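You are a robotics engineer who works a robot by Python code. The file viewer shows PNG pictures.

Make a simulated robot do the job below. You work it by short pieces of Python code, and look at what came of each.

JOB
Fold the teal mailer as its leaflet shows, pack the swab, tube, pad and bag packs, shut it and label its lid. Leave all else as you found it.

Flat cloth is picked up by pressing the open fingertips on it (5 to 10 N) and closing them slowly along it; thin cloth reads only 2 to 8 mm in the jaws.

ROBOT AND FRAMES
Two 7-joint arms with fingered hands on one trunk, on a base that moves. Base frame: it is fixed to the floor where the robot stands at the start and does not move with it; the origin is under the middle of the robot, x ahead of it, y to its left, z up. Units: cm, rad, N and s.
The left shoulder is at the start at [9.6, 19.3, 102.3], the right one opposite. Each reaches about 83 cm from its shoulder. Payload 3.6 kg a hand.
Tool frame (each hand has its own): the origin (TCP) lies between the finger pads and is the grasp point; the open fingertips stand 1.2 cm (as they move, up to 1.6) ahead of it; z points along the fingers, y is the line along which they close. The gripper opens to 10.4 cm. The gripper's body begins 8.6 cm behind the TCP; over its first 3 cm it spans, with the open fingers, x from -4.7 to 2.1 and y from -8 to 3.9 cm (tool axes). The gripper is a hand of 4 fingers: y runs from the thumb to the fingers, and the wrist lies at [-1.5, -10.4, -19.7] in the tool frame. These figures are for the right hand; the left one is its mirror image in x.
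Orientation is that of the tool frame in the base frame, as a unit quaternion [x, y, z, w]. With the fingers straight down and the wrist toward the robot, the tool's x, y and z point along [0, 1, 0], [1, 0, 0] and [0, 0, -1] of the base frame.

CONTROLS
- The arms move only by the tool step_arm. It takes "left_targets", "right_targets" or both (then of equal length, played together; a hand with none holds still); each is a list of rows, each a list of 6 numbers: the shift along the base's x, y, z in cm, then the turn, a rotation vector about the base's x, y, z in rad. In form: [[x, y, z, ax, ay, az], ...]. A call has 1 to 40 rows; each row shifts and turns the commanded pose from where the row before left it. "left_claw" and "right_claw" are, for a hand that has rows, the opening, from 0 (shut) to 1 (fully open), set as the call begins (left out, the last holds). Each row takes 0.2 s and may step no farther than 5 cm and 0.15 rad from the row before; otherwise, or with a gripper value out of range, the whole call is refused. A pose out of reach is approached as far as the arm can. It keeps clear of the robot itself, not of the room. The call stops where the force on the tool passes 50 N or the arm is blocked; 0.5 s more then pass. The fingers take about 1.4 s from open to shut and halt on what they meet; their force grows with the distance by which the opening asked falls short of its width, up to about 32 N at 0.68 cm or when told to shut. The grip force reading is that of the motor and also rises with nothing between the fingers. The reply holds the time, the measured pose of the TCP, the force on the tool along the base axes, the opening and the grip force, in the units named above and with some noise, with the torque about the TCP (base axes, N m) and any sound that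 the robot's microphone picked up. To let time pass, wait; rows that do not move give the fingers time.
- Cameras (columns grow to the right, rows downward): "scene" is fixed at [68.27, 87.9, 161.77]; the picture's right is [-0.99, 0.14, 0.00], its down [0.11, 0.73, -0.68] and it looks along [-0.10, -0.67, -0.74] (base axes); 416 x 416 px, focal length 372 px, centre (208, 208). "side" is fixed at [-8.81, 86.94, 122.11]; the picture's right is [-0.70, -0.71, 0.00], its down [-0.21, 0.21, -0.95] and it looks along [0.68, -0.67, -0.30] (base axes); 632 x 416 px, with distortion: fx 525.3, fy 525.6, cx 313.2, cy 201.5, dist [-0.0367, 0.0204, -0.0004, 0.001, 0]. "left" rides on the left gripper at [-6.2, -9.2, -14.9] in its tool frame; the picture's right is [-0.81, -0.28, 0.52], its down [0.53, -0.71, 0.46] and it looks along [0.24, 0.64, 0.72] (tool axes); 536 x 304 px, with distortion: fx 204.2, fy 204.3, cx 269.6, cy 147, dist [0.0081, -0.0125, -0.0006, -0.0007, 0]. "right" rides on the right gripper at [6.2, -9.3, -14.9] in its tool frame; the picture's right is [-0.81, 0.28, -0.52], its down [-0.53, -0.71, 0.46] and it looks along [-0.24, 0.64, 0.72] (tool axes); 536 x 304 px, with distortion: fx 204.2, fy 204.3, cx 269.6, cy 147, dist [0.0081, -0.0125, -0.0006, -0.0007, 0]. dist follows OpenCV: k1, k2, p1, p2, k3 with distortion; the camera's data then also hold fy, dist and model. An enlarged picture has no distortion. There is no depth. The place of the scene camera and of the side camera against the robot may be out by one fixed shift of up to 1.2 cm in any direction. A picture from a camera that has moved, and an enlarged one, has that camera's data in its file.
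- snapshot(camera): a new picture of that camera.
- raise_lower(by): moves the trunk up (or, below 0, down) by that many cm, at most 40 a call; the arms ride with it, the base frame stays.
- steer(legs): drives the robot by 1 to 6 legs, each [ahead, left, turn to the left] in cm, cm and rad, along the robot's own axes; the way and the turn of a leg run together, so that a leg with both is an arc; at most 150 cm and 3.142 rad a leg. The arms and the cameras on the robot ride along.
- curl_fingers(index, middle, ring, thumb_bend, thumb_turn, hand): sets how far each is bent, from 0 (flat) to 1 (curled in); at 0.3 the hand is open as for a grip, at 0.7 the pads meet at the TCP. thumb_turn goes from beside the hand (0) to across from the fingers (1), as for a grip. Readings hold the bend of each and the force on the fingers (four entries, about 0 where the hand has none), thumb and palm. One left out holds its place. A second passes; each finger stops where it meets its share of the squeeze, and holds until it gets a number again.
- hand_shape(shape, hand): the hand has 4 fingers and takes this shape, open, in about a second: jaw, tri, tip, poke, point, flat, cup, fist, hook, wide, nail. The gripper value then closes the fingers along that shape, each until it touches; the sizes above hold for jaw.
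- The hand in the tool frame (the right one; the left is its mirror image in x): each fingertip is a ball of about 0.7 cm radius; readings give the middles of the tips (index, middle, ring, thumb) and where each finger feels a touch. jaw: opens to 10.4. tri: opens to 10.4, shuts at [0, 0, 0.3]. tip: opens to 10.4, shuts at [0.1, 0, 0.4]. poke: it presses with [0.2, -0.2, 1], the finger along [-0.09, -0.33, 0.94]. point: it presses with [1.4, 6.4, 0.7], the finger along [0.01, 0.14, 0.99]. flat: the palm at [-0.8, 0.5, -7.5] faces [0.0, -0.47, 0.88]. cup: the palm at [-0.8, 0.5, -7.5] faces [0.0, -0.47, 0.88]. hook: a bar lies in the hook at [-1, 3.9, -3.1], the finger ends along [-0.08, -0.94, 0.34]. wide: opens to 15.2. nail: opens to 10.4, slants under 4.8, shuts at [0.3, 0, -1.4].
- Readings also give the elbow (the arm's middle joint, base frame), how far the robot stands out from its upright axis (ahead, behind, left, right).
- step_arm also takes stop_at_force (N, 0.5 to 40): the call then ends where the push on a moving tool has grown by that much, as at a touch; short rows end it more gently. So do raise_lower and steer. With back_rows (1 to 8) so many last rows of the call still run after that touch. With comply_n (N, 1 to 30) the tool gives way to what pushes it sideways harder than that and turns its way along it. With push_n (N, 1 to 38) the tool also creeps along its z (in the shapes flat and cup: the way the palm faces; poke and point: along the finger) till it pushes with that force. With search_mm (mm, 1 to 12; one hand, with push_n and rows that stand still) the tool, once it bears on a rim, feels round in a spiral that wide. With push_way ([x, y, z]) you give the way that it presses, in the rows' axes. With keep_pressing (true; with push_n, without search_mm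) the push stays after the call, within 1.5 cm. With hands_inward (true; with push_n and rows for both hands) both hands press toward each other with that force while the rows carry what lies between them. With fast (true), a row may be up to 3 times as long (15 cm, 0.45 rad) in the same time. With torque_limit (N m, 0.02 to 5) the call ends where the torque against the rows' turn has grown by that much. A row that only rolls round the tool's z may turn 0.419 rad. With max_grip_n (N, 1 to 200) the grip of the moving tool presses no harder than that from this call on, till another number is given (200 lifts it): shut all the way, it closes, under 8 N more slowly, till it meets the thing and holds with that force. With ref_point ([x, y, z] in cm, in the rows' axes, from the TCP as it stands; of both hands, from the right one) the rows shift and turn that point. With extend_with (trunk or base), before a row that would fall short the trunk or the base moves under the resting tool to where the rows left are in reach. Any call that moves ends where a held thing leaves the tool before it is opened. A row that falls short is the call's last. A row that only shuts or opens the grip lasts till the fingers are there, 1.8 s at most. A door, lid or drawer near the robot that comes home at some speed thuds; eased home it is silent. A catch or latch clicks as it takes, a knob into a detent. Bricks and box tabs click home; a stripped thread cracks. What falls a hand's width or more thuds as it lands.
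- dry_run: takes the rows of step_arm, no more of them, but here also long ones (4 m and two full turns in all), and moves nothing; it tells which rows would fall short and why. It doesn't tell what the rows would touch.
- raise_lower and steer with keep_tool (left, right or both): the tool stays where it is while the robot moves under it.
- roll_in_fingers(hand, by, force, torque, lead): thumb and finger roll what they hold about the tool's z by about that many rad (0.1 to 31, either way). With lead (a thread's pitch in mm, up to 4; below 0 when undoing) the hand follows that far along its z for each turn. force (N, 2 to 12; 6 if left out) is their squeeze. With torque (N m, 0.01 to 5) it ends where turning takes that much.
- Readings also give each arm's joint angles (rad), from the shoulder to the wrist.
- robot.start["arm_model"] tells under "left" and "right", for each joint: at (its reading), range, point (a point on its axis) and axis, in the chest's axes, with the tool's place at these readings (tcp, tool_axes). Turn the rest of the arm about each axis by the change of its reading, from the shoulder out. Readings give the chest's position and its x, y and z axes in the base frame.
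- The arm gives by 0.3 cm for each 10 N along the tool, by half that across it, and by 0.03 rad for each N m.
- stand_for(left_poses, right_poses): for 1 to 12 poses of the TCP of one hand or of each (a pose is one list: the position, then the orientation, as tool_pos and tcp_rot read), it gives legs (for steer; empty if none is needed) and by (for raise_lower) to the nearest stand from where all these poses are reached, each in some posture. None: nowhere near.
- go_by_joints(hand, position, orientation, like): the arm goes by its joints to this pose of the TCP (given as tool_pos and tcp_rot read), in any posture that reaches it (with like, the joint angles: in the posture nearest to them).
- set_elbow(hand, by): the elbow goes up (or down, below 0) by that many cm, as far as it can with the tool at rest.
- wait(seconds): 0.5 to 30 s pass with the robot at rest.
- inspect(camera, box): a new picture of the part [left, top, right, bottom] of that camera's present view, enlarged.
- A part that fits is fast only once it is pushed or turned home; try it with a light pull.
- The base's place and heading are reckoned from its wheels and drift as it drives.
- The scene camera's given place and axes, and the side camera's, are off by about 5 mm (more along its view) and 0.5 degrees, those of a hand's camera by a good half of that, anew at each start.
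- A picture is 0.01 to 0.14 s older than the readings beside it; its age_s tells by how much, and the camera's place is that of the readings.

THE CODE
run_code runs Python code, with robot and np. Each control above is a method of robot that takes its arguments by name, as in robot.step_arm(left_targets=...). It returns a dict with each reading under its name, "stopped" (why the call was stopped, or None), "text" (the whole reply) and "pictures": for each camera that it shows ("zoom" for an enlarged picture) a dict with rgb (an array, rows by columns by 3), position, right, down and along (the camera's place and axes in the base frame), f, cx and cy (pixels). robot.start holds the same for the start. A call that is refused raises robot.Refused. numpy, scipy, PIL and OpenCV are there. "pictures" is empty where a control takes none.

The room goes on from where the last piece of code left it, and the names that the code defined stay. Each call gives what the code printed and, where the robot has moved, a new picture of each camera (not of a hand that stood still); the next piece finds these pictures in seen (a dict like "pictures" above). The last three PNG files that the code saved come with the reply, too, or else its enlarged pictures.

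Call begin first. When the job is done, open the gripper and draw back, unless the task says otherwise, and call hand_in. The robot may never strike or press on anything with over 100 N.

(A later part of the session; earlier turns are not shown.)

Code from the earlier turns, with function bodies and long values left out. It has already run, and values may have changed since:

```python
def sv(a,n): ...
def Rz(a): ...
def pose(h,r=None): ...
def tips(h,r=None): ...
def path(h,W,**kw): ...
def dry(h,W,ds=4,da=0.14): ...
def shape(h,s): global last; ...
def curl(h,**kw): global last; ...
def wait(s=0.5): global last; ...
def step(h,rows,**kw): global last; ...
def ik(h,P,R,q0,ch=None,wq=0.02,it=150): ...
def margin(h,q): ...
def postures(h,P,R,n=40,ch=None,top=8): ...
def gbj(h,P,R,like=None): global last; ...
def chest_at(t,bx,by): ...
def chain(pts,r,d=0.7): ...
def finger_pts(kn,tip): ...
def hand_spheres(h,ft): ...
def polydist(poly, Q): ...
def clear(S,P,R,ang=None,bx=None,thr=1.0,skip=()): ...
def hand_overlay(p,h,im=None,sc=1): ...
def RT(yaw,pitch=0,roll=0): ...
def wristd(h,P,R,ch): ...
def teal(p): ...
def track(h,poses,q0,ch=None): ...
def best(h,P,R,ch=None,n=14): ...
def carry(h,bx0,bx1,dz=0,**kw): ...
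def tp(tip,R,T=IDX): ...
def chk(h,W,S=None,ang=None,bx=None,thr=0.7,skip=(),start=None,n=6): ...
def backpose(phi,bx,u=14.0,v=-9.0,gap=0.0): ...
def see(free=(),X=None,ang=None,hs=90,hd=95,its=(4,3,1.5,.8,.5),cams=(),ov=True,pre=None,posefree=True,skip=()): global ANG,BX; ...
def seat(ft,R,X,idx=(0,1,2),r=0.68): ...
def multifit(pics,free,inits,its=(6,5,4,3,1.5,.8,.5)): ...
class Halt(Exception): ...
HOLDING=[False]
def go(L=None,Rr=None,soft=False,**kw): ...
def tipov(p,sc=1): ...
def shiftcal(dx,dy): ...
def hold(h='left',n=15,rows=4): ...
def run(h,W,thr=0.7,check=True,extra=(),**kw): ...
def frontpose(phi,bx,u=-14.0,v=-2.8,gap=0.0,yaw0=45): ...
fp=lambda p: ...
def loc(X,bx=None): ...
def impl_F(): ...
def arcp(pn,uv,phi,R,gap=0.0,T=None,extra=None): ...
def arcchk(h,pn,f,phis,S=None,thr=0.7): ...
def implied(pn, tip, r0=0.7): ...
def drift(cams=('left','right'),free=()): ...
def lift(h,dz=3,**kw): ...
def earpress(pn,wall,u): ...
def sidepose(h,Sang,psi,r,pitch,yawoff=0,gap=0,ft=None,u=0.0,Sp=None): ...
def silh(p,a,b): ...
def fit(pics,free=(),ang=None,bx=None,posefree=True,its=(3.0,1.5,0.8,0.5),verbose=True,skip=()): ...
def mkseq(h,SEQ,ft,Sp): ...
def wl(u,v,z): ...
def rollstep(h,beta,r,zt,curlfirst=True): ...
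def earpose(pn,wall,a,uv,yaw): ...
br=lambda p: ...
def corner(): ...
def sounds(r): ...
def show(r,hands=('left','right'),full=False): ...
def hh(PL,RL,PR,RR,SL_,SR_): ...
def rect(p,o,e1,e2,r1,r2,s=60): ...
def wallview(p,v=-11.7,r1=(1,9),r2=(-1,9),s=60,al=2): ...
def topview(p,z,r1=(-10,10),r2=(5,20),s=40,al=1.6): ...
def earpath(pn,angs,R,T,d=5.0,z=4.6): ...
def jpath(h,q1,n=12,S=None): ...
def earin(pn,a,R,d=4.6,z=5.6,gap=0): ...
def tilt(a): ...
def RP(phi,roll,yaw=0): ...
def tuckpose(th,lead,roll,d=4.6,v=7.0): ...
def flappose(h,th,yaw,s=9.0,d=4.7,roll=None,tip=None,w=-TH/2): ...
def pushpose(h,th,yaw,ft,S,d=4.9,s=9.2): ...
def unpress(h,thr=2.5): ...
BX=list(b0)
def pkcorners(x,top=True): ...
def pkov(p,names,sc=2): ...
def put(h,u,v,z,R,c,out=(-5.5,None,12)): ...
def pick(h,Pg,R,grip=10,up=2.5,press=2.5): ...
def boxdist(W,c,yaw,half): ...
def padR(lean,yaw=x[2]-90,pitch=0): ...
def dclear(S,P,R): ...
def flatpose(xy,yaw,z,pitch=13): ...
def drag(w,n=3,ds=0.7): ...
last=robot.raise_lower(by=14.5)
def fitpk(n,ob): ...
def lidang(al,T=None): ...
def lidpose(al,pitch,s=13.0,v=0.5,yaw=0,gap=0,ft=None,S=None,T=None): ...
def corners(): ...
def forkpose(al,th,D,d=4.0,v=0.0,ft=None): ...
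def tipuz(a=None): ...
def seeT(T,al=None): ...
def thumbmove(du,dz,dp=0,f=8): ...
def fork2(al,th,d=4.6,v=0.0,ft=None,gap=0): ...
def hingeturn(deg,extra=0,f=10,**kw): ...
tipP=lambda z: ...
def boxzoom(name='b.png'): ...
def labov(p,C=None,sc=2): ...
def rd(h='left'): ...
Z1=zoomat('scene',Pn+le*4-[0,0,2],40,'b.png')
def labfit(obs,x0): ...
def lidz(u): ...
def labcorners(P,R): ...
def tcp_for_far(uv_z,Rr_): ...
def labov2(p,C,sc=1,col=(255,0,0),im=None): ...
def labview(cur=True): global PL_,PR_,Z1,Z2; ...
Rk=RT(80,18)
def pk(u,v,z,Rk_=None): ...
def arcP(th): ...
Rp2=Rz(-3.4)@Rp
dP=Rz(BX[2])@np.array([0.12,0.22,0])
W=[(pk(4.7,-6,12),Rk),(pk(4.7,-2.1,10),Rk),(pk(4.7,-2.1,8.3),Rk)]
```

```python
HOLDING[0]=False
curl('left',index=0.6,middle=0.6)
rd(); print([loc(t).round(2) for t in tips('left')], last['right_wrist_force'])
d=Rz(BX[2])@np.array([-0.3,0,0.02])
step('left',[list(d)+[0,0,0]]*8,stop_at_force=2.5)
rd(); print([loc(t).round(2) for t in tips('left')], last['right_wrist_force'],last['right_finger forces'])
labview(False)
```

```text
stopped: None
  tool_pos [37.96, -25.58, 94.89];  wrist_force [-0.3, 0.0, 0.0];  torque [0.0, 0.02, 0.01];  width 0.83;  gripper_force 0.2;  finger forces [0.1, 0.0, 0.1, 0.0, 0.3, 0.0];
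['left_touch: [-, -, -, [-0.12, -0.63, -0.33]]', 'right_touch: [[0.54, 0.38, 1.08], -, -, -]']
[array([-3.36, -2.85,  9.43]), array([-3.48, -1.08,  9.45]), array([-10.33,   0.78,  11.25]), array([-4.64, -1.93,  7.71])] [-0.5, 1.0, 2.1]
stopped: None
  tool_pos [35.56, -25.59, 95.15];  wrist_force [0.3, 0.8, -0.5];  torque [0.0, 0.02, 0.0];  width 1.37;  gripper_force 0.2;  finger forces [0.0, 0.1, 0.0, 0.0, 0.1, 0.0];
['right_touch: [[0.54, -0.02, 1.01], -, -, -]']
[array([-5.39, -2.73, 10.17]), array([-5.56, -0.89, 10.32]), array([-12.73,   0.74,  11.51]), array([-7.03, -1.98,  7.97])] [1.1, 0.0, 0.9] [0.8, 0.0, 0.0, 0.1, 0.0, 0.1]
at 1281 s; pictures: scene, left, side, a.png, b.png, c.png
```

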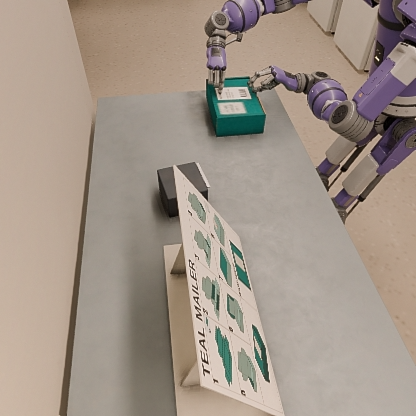

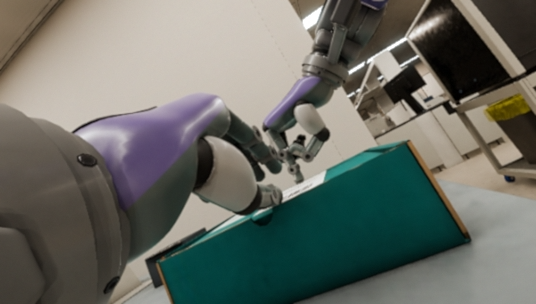

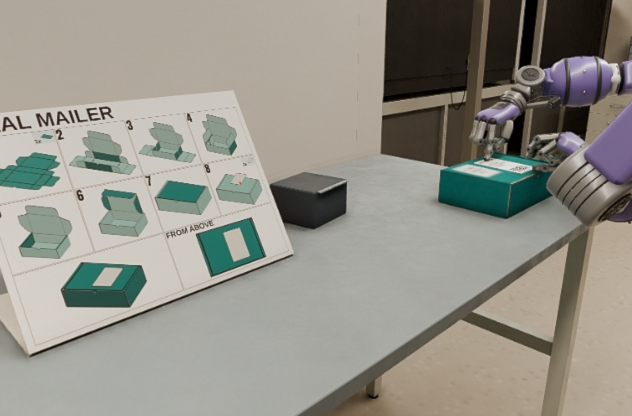

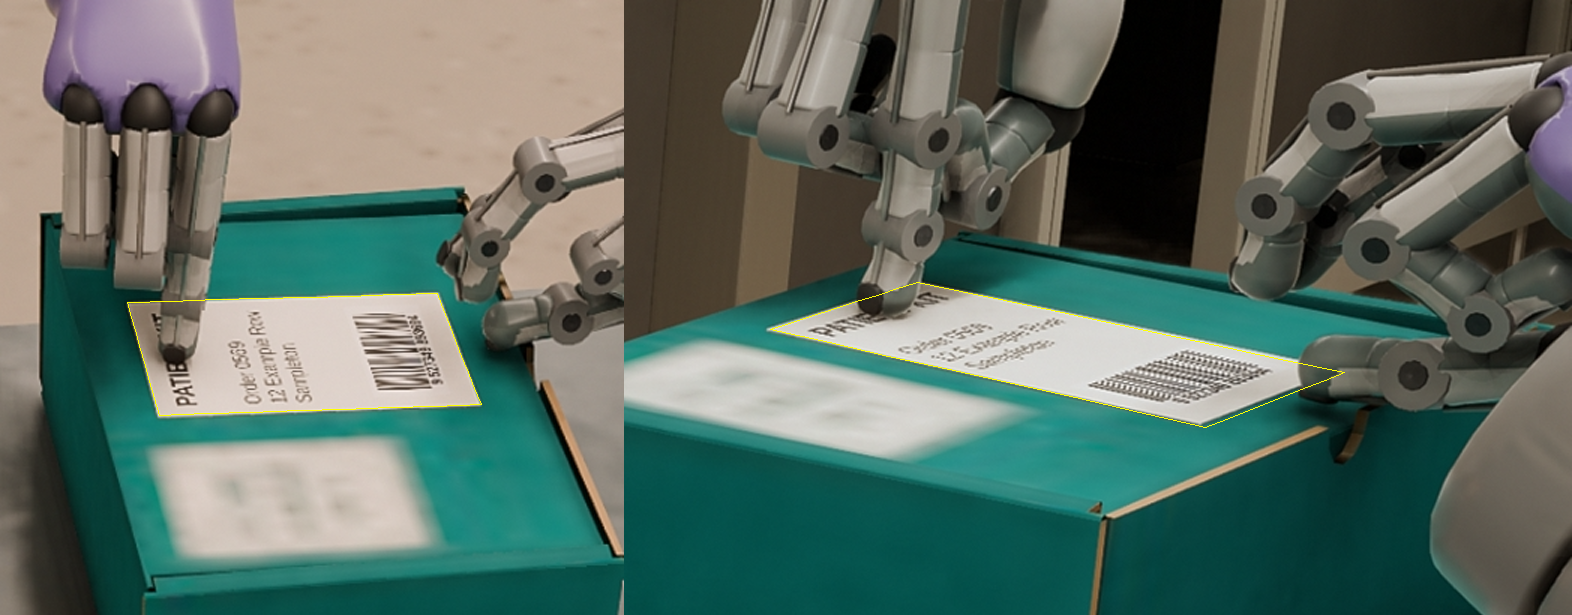

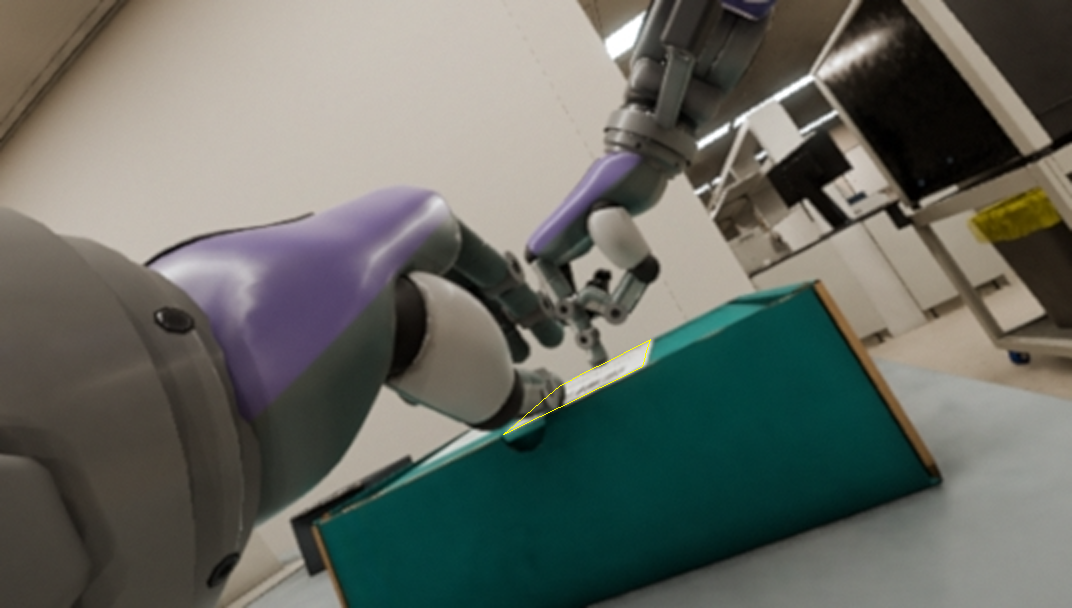

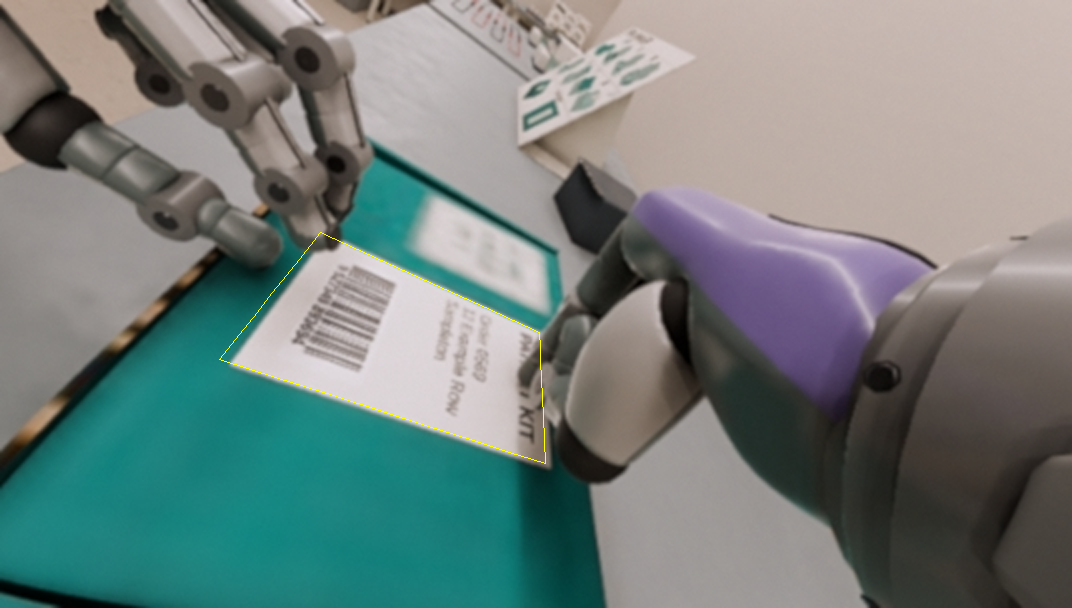

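```python
Pl,Rl_=pose('left')
W=[(Pl+[0,0,1.5],Rl_),(Pl+[1,1,7],Rl_),(np.array([42,-8,105.]),RT(0,50))]
print(dry('left',W))
path('left',W,ds=1.5,da=0.08)
def fz(): return last['right_wrist_force'], last['right_finger forces'][0], loc(tips('right')[0]).round(2), last['stopped'], [l for l in last['text'].split('\n') if 'sound' in l.lower() or 'heard' in l.lower() or 'click' in l.lower()]
for n in (3,5):
    step('right',[[0]*6]*6,push_n=n,push_way=[0,0,-1]); print(fz())
labview(False)
```

```text
every row is in reach
left fingertips at the last pose, as now bent (base frame): [[43.7, -8.8, 106.1], [43.4, -6.9, 106.3], [36.6, -5.4, 108.7], [41.6, -7.9, 104.1]]
l pos [41.85, -7.73, 104.92] F [-0.2, 0.8, 0.0] w 1.82 ff [0.1, 0.0, 0.0, 0.0, 0.1, 0.0]
([1.9, -0.2, 3.1], 2.9, array([ 4.75, -1.81,  7.97]), None, [])
([0.6, 2.5, 6.2], 5.5, array([ 4.53, -2.71,  7.99]), None, [])
at 1288 s; pictures: scene, left, side, a.png, b.png, c.png
```

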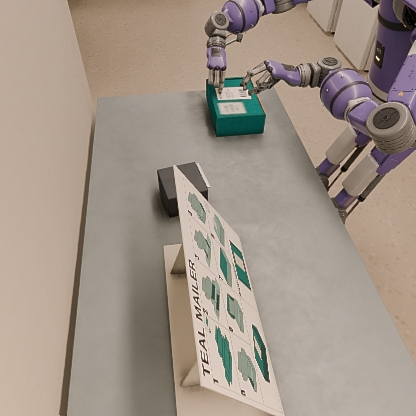

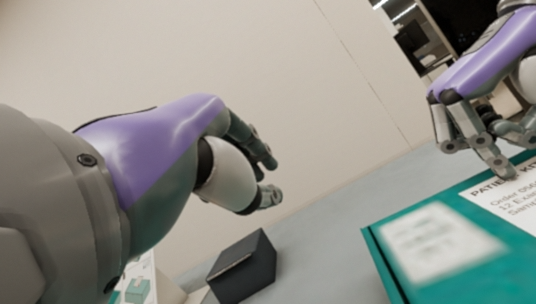

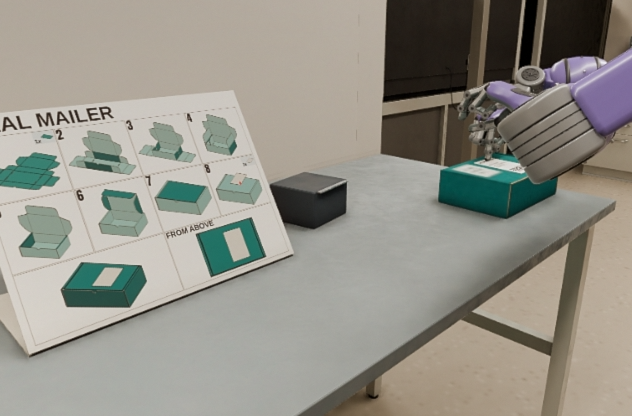

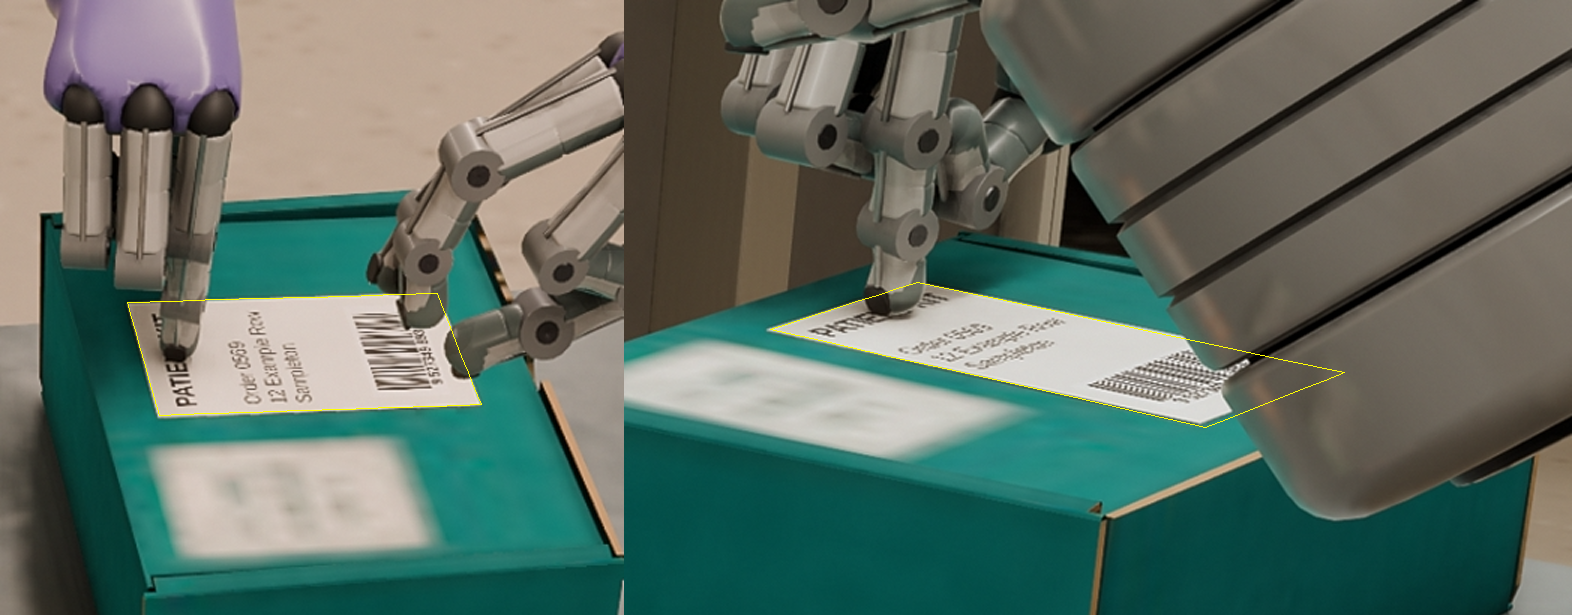

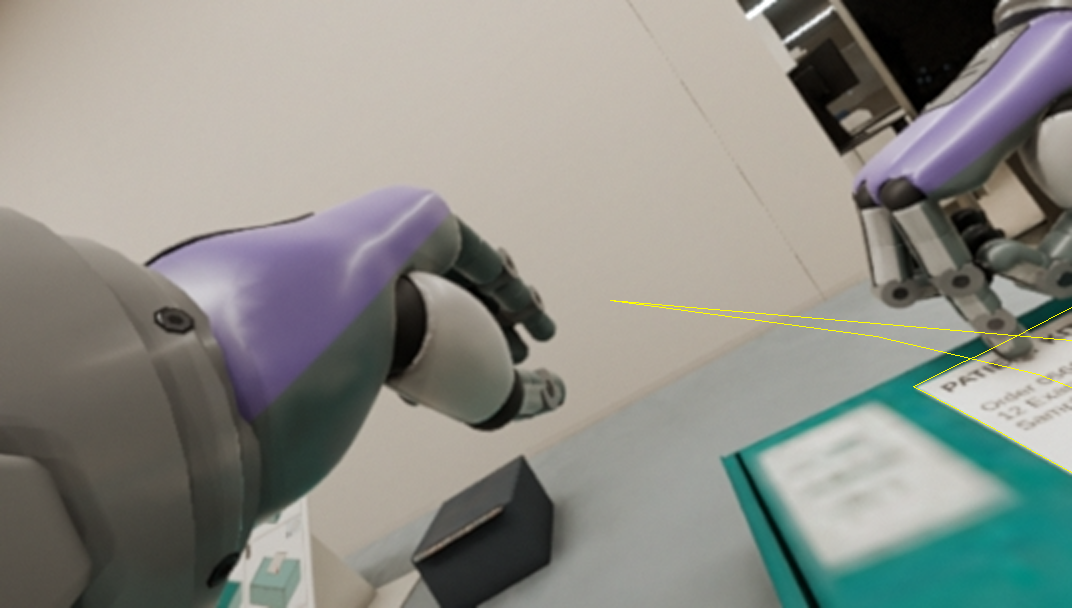

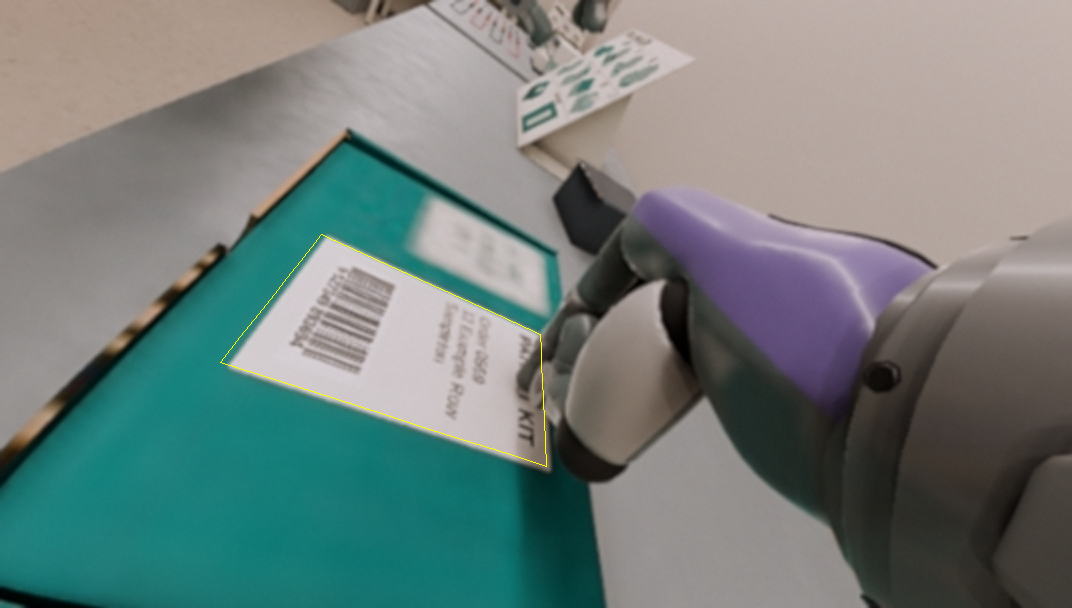

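```python
PK=np.array([0.22,0.04,0.25])
def press(u,v,ns=(3,6),rows=6):
    P,_=pose('right')
    tgt=pk(u,v,lidz(u)+1.2)
    if loc(P)[2]<lidz(loc(P)[0])+1.9:
        step('right',[[0,0,0.3,0,0,0]]*4)
    path('right',[(tgt,Rk)],ds=1.5,quiet=True)
    path('right',[(pk(u,v,lidz(u)+0.15),Rk)],ds=0.3,stop_at_force=3,quiet=True)
    for n in ns:
        step('right',[[0]*6]*rows,push_n=n,push_way=[0,0,-1]); print((u,v),n,fz())
press(0,-2,(3,5,7))
labview(False)
```

```text
(0, -2) 3 ([-1.1, -1.3, 3.4], 2.9, array([-0.08, -2.08,  7.67]), None, [])
(0, -2) 5 ([-0.3, -1.8, 4.7], 4.4, array([ 0.01, -1.96,  7.65]), None, [])
(0, -2) 7 ([-0.7, -1.7, 8.4], 8.0, array([-0.04, -2.03,  7.63]), None, [])
at 1296 s; pictures: scene, right, side, a.png, b.png, c.png
```

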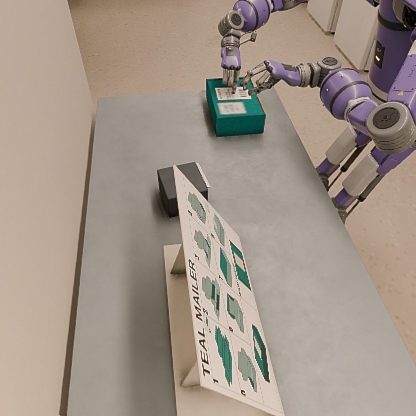

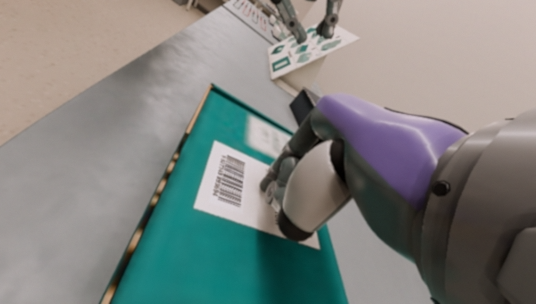

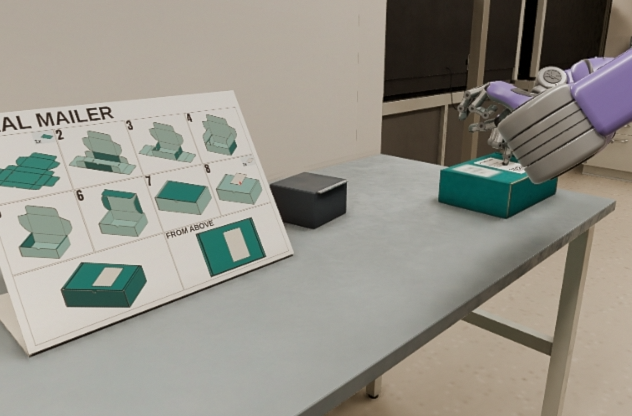

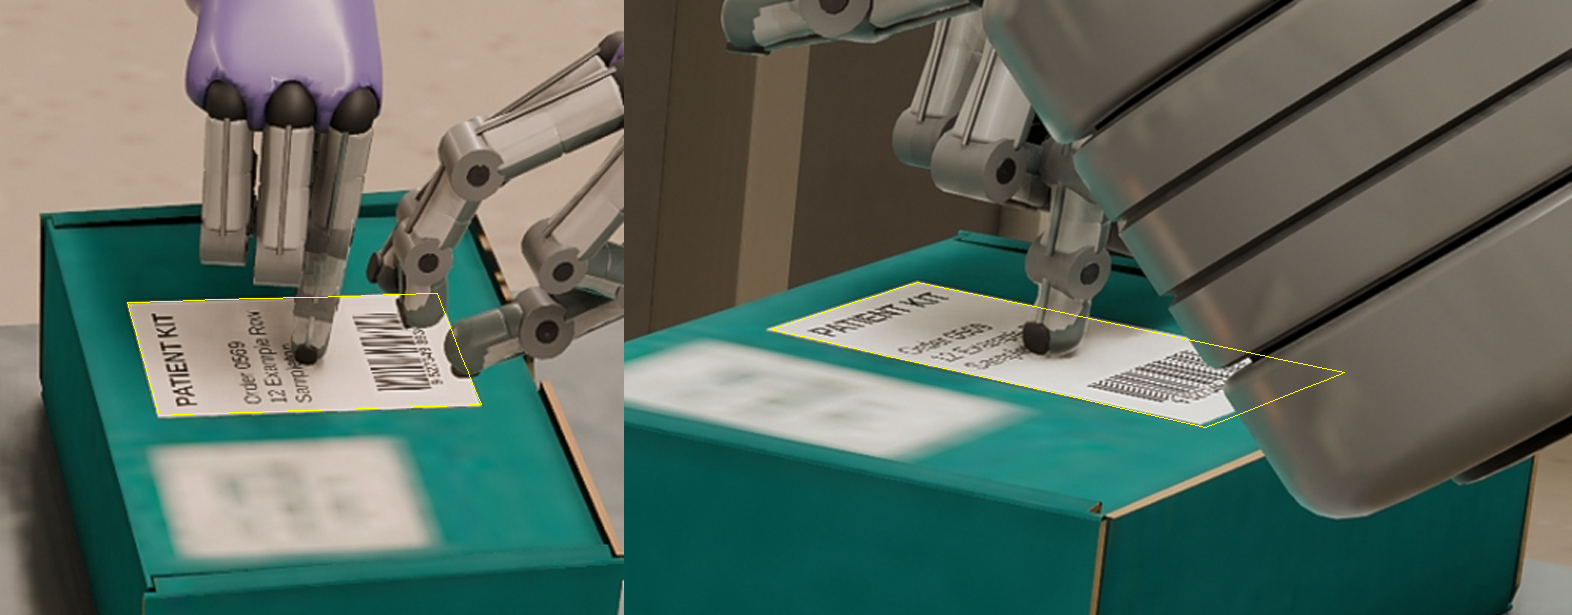

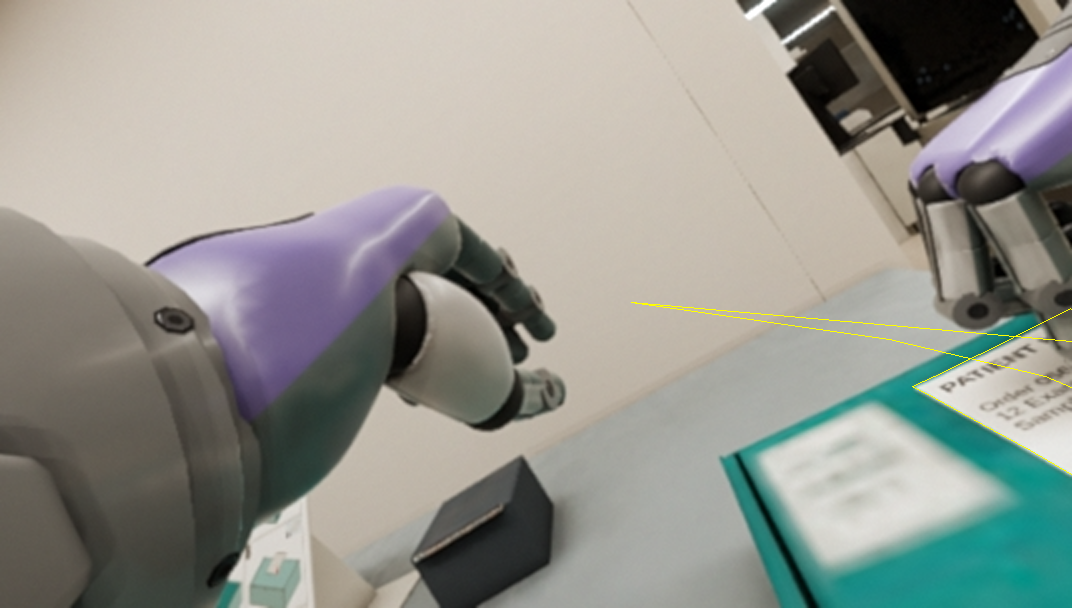

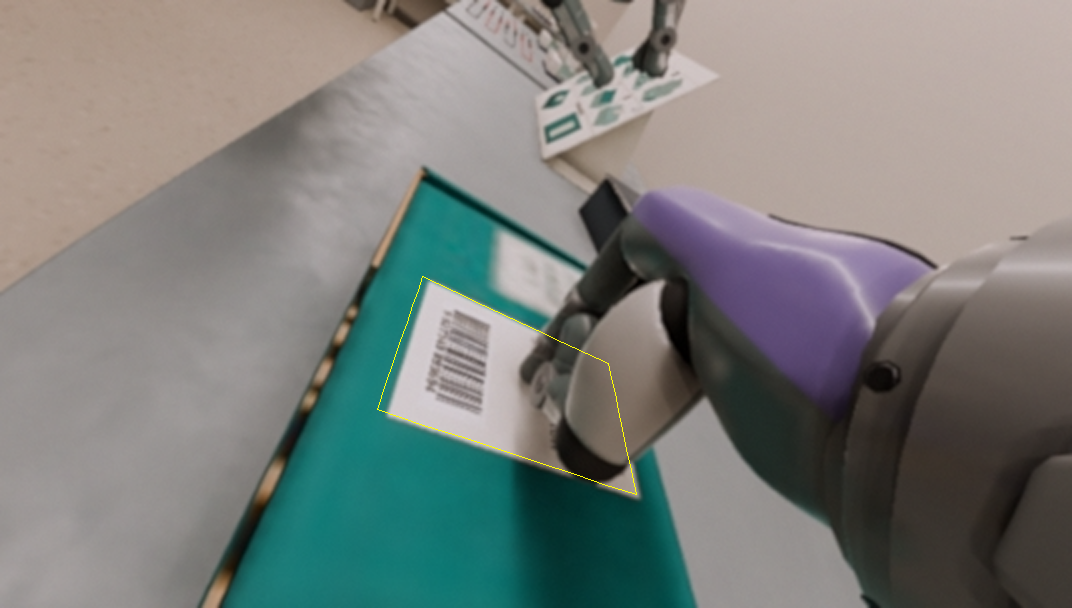

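```python
step('right',[[0,0,0.3,0,0,0]]*4)
W=[(np.array([44,4,106.]),RT(0,38))]
print(dry('left',W)); path('left',W,ds=2,da=0.1)
pts=[(-4.6,-2),(-4.6,0.7),(0,0.7),(4.6,0.7),(4.6,-4.7),(0,-4.7),(-4.6,-4.7)]
print(dry('right',[(pk(u,v,lidz(u)+1),Rk) for u,v in pts]))
for u,v in pts[:4]: press(u,v,(6,),rows=8)
step('right',[[0,0,0.3,0,0,0]]*4)
labview(False)
```

```text
every row is in reach
left fingertips at the last pose, as now bent (base frame): [[46.4, 3.4, 107.0], [45.8, 5.1, 106.9], [39.7, 6.5, 110.8], [43.6, 4.0, 105.2]]
l pos [44.24, 4.0, 106.06] F [-1.0, -0.5, 0.1] w 1.82 ff [0.0, 0.0, 0.0, 0.0, 0.1, 0.0]
every row is in reach
right fingertips at the last pose, as now bent (base frame): [[37.7, -28.4, 94.9], [38.6, -30.5, 99.5], [40.1, -31.3, 100.2], [37.1, -29.9, 99.0]]
(-4.6, -2) 6 ([-0.1, -0.2, 3.8], 3.4, array([-4.79, -2.04,  7.51]), None, [])
(-4.6, 0.7) 6 ([-1.5, -1.2, 5.9], 6.2, array([-4.7 ,  0.82,  7.37]), None, [])
(0, 0.7) 6 ([-2.0, 0.2, 5.7], 6.1, array([0.03, 0.83, 7.71]), None, [])
(4.6, 0.7) 6 ([0.3, 0.0, 5.0], 5.5, array([4.38, 0.72, 7.89]), None, [])
at 1323 s; pictures: scene, right, left, side, a.png, b.png, c.png
```

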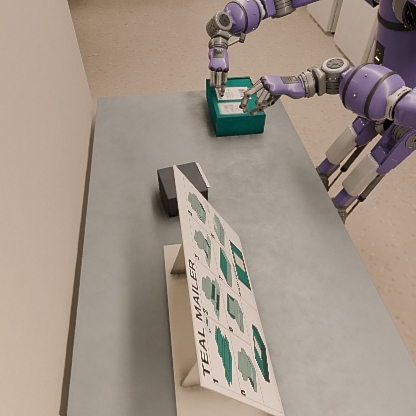

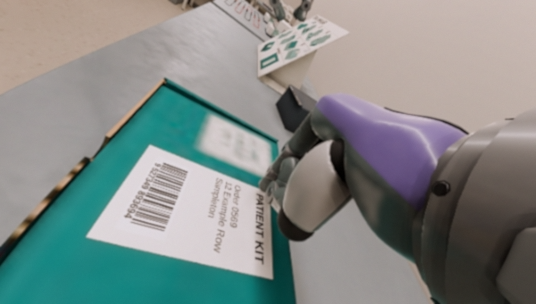

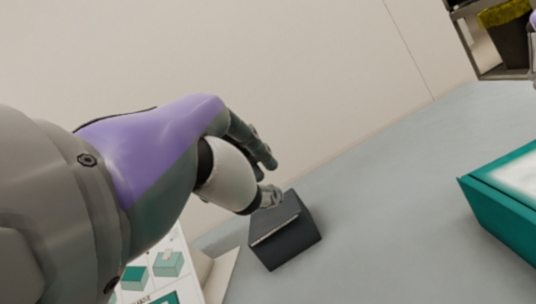

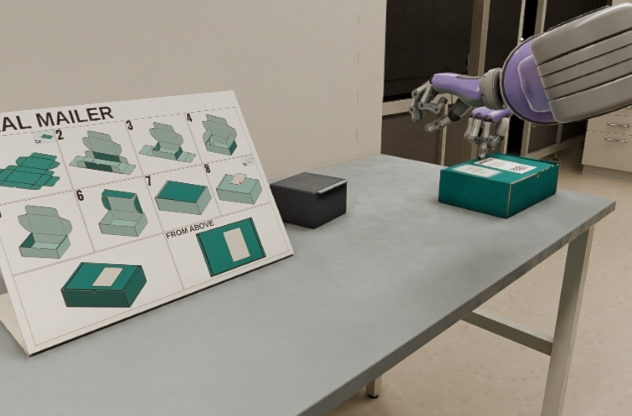

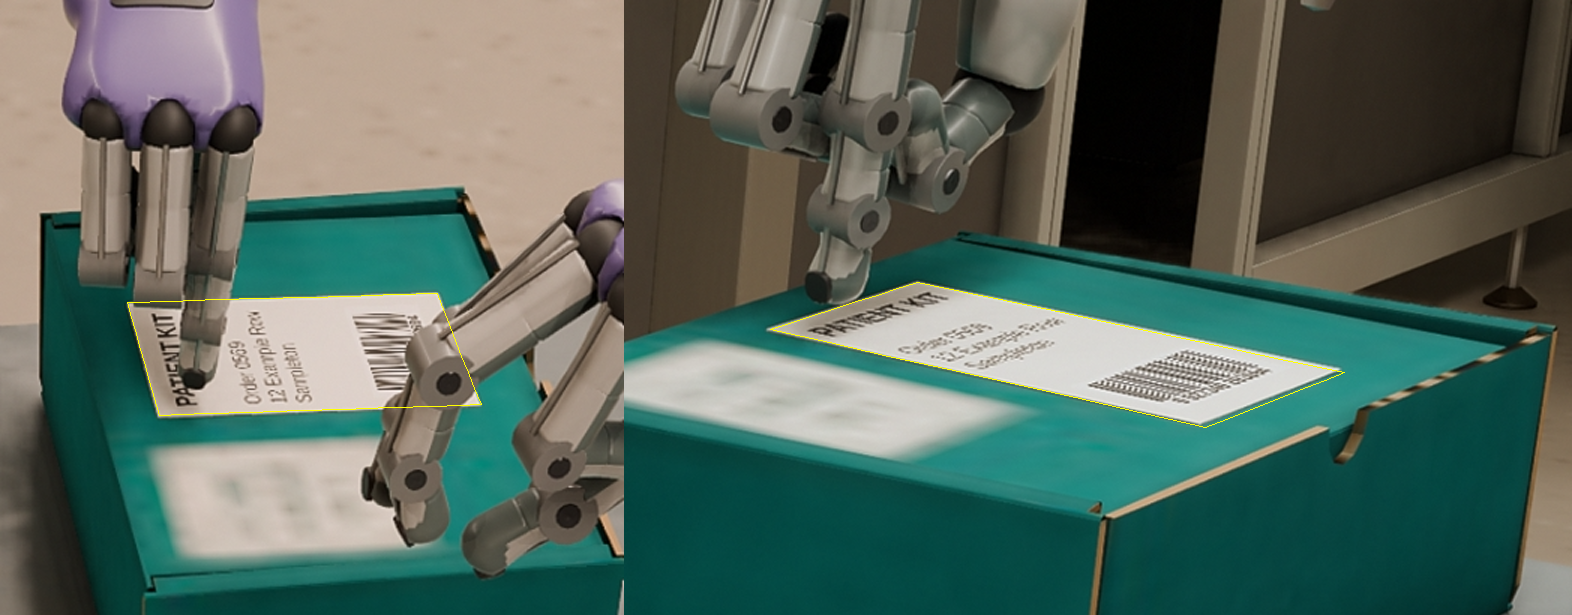

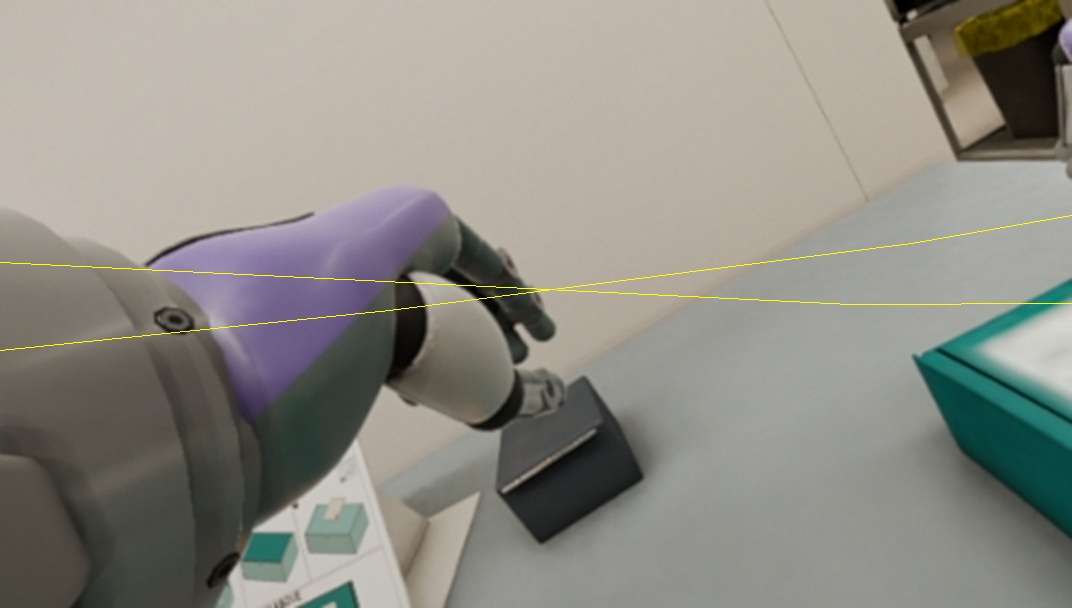

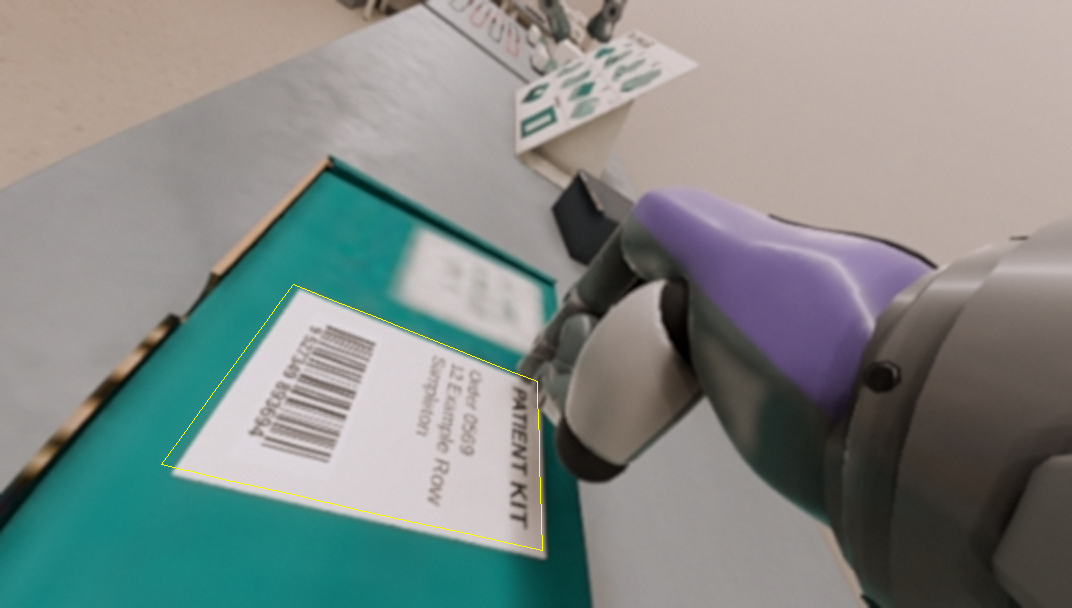

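```python
for u,v in [(4.6,-2),(4.6,-4.7),(0,-4.7),(-4.6,-4.7),(-4.6,-2),(-2.3,-2),(2.3,-2)]: press(u,v,(6.5,),rows=11)
step('right',[[0,0,0.3,0,0,0]]*4)
labview(False)
sv(topview(Z1,7.1,(-10,10),(-14,14),28,al=1.0),'b.png')
```

```text
(4.6, -2) 6.5 ([-1.7, -0.3, 7.2], 7.0, array([ 4.72, -1.81,  7.88]), None, [])
(4.6, -4.7) 6.5 ([-1.6, -2.2, 6.5], 6.5, array([ 4.63, -4.91,  7.84]), None, [])
(0, -4.7) 6.5 ([-1.7, -2.1, 5.5], 6.4, array([-0.  , -4.67,  7.73]), None, [])
(-4.6, -4.7) 6.5 ([-2.1, -0.7, 7.2], 6.6, array([-4.56, -4.77,  7.47]), None, [])
(-4.6, -2) 6.5 ([-1.5, -1.3, 6.2], 6.3, array([-4.88, -1.9 ,  7.52]), None, [])
(-2.3, -2) 6.5 ([-1.8, -1.2, 7.8], 7.1, array([-2.27, -1.85,  7.44]), None, [])
(2.3, -2) 6.5 ([-3.2, -3.2, 8.0], 8.1, array([ 2.41, -1.92,  7.7 ]), None, [])
at 1365 s; pictures: scene, right, side, a.png, c.png, b.png
```

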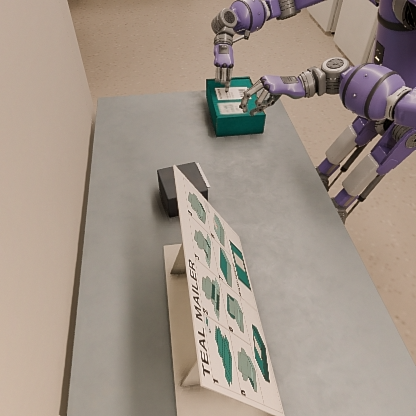

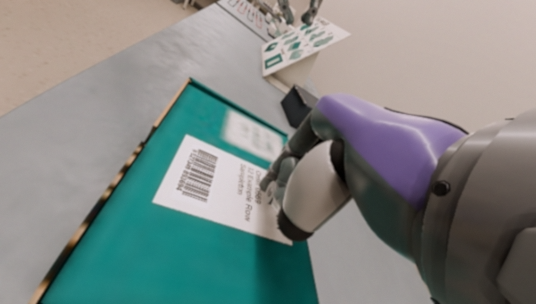

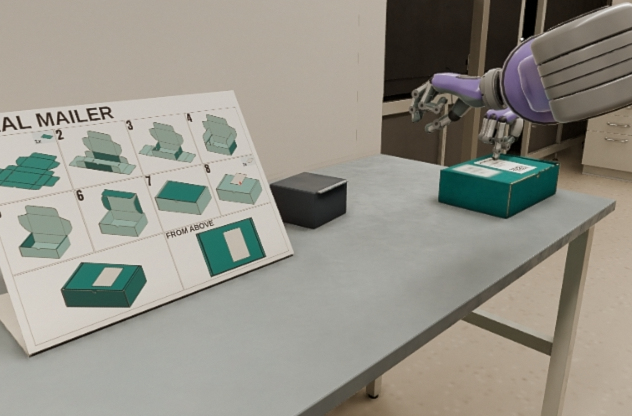

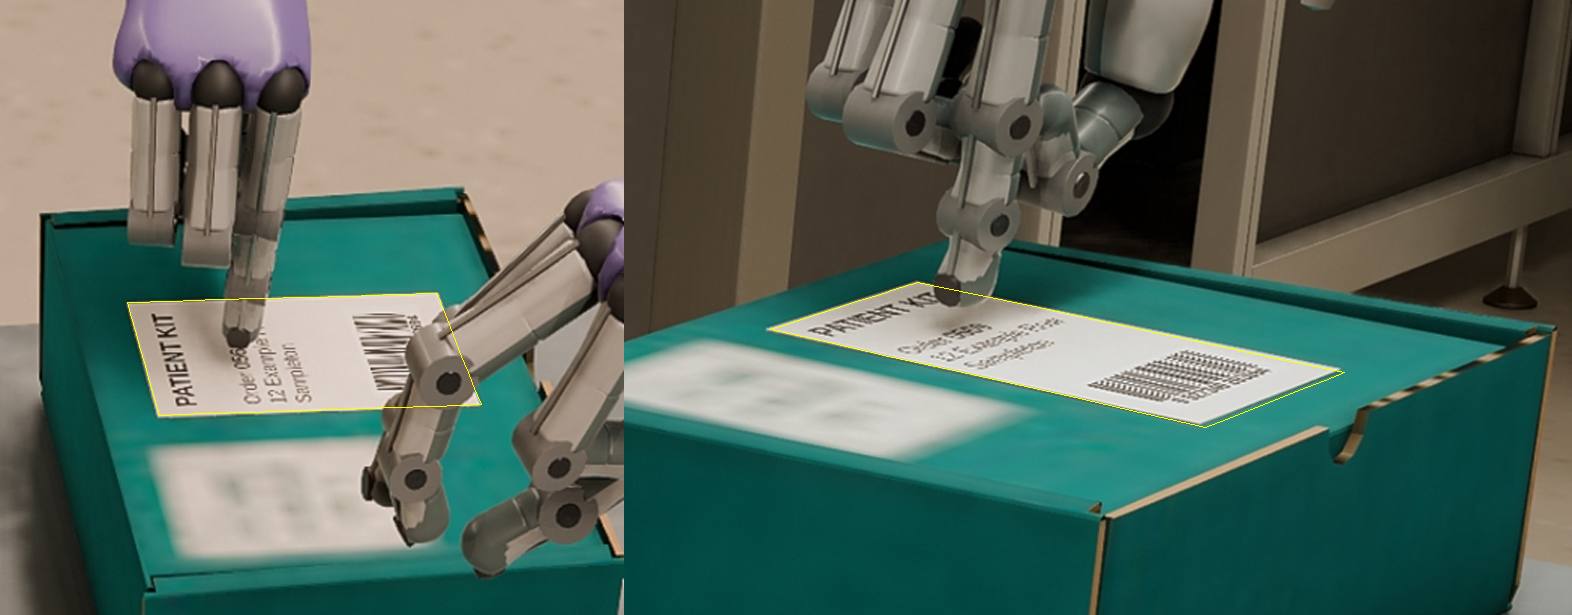

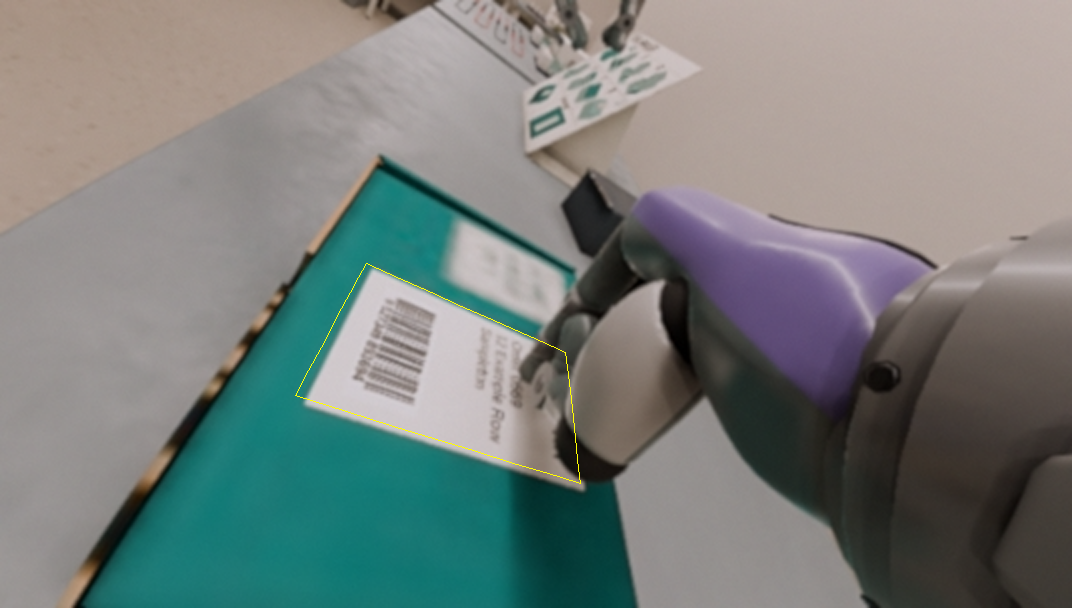

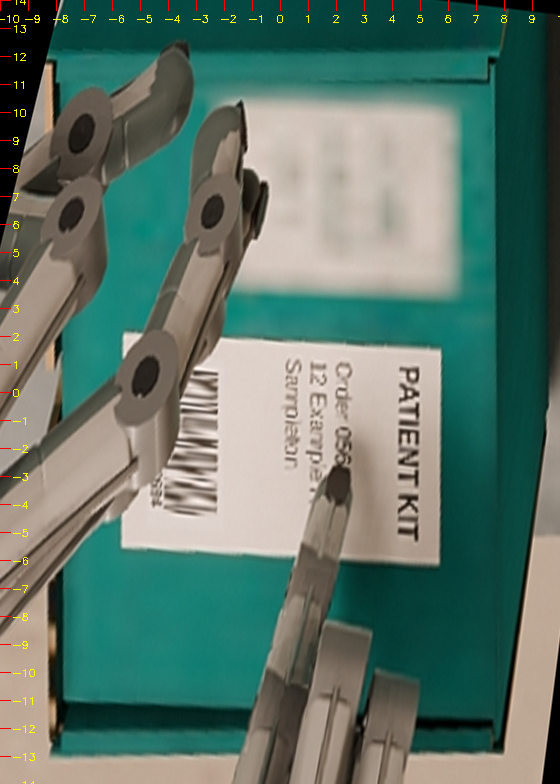

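```python
shape('left','poke')
RkL=RT(0,18); PKL=np.array([-0.22,0.04,0.25])
def pkl(u,v,z): return wl(u,v,z+0.7)-RkL@PKL
W=[(pkl(2,14,14),RkL),(pkl(2,8.5,11),RkL),(pkl(2,8.5,8.2),RkL)]
t=dry('left',W+[(pkl(2,8.5,7),RkL)]); print(t)
if 'every row' in t:
    path('left',W,ds=2,da=0.1)
    print(last['left_fingertips'],loc(tips('left')[0]), last['left_joint angles'])
labview(False)
```

```text
every row is in reach
left fingertips at the last pose, as now bent (base frame): [[45.7, -15.0, 94.1], [42.7, -14.2, 98.2], [41.9, -12.6, 99.1], [47.1, -18.6, 98.4]]
l pos [44.36, -15.14, 95.53] F [1.1, 0.9, 0.7] w 0.0 ff [0.1, 0.0, 0.0, 0.0, 0.0, 0.1]
[[-0.35, -0.85, 0.02], [0.91, -0.4, -4.71], [2.46, -0.75, -5.51], [-1.48, 0.62, -3.72]] [1.   8.28 8.88] [1.258, 0.51, -1.422, 2.002, 0.065, -1.497, 1.44]
at 1370 s; pictures: scene, left, side, a.png, b.png, c.png
```

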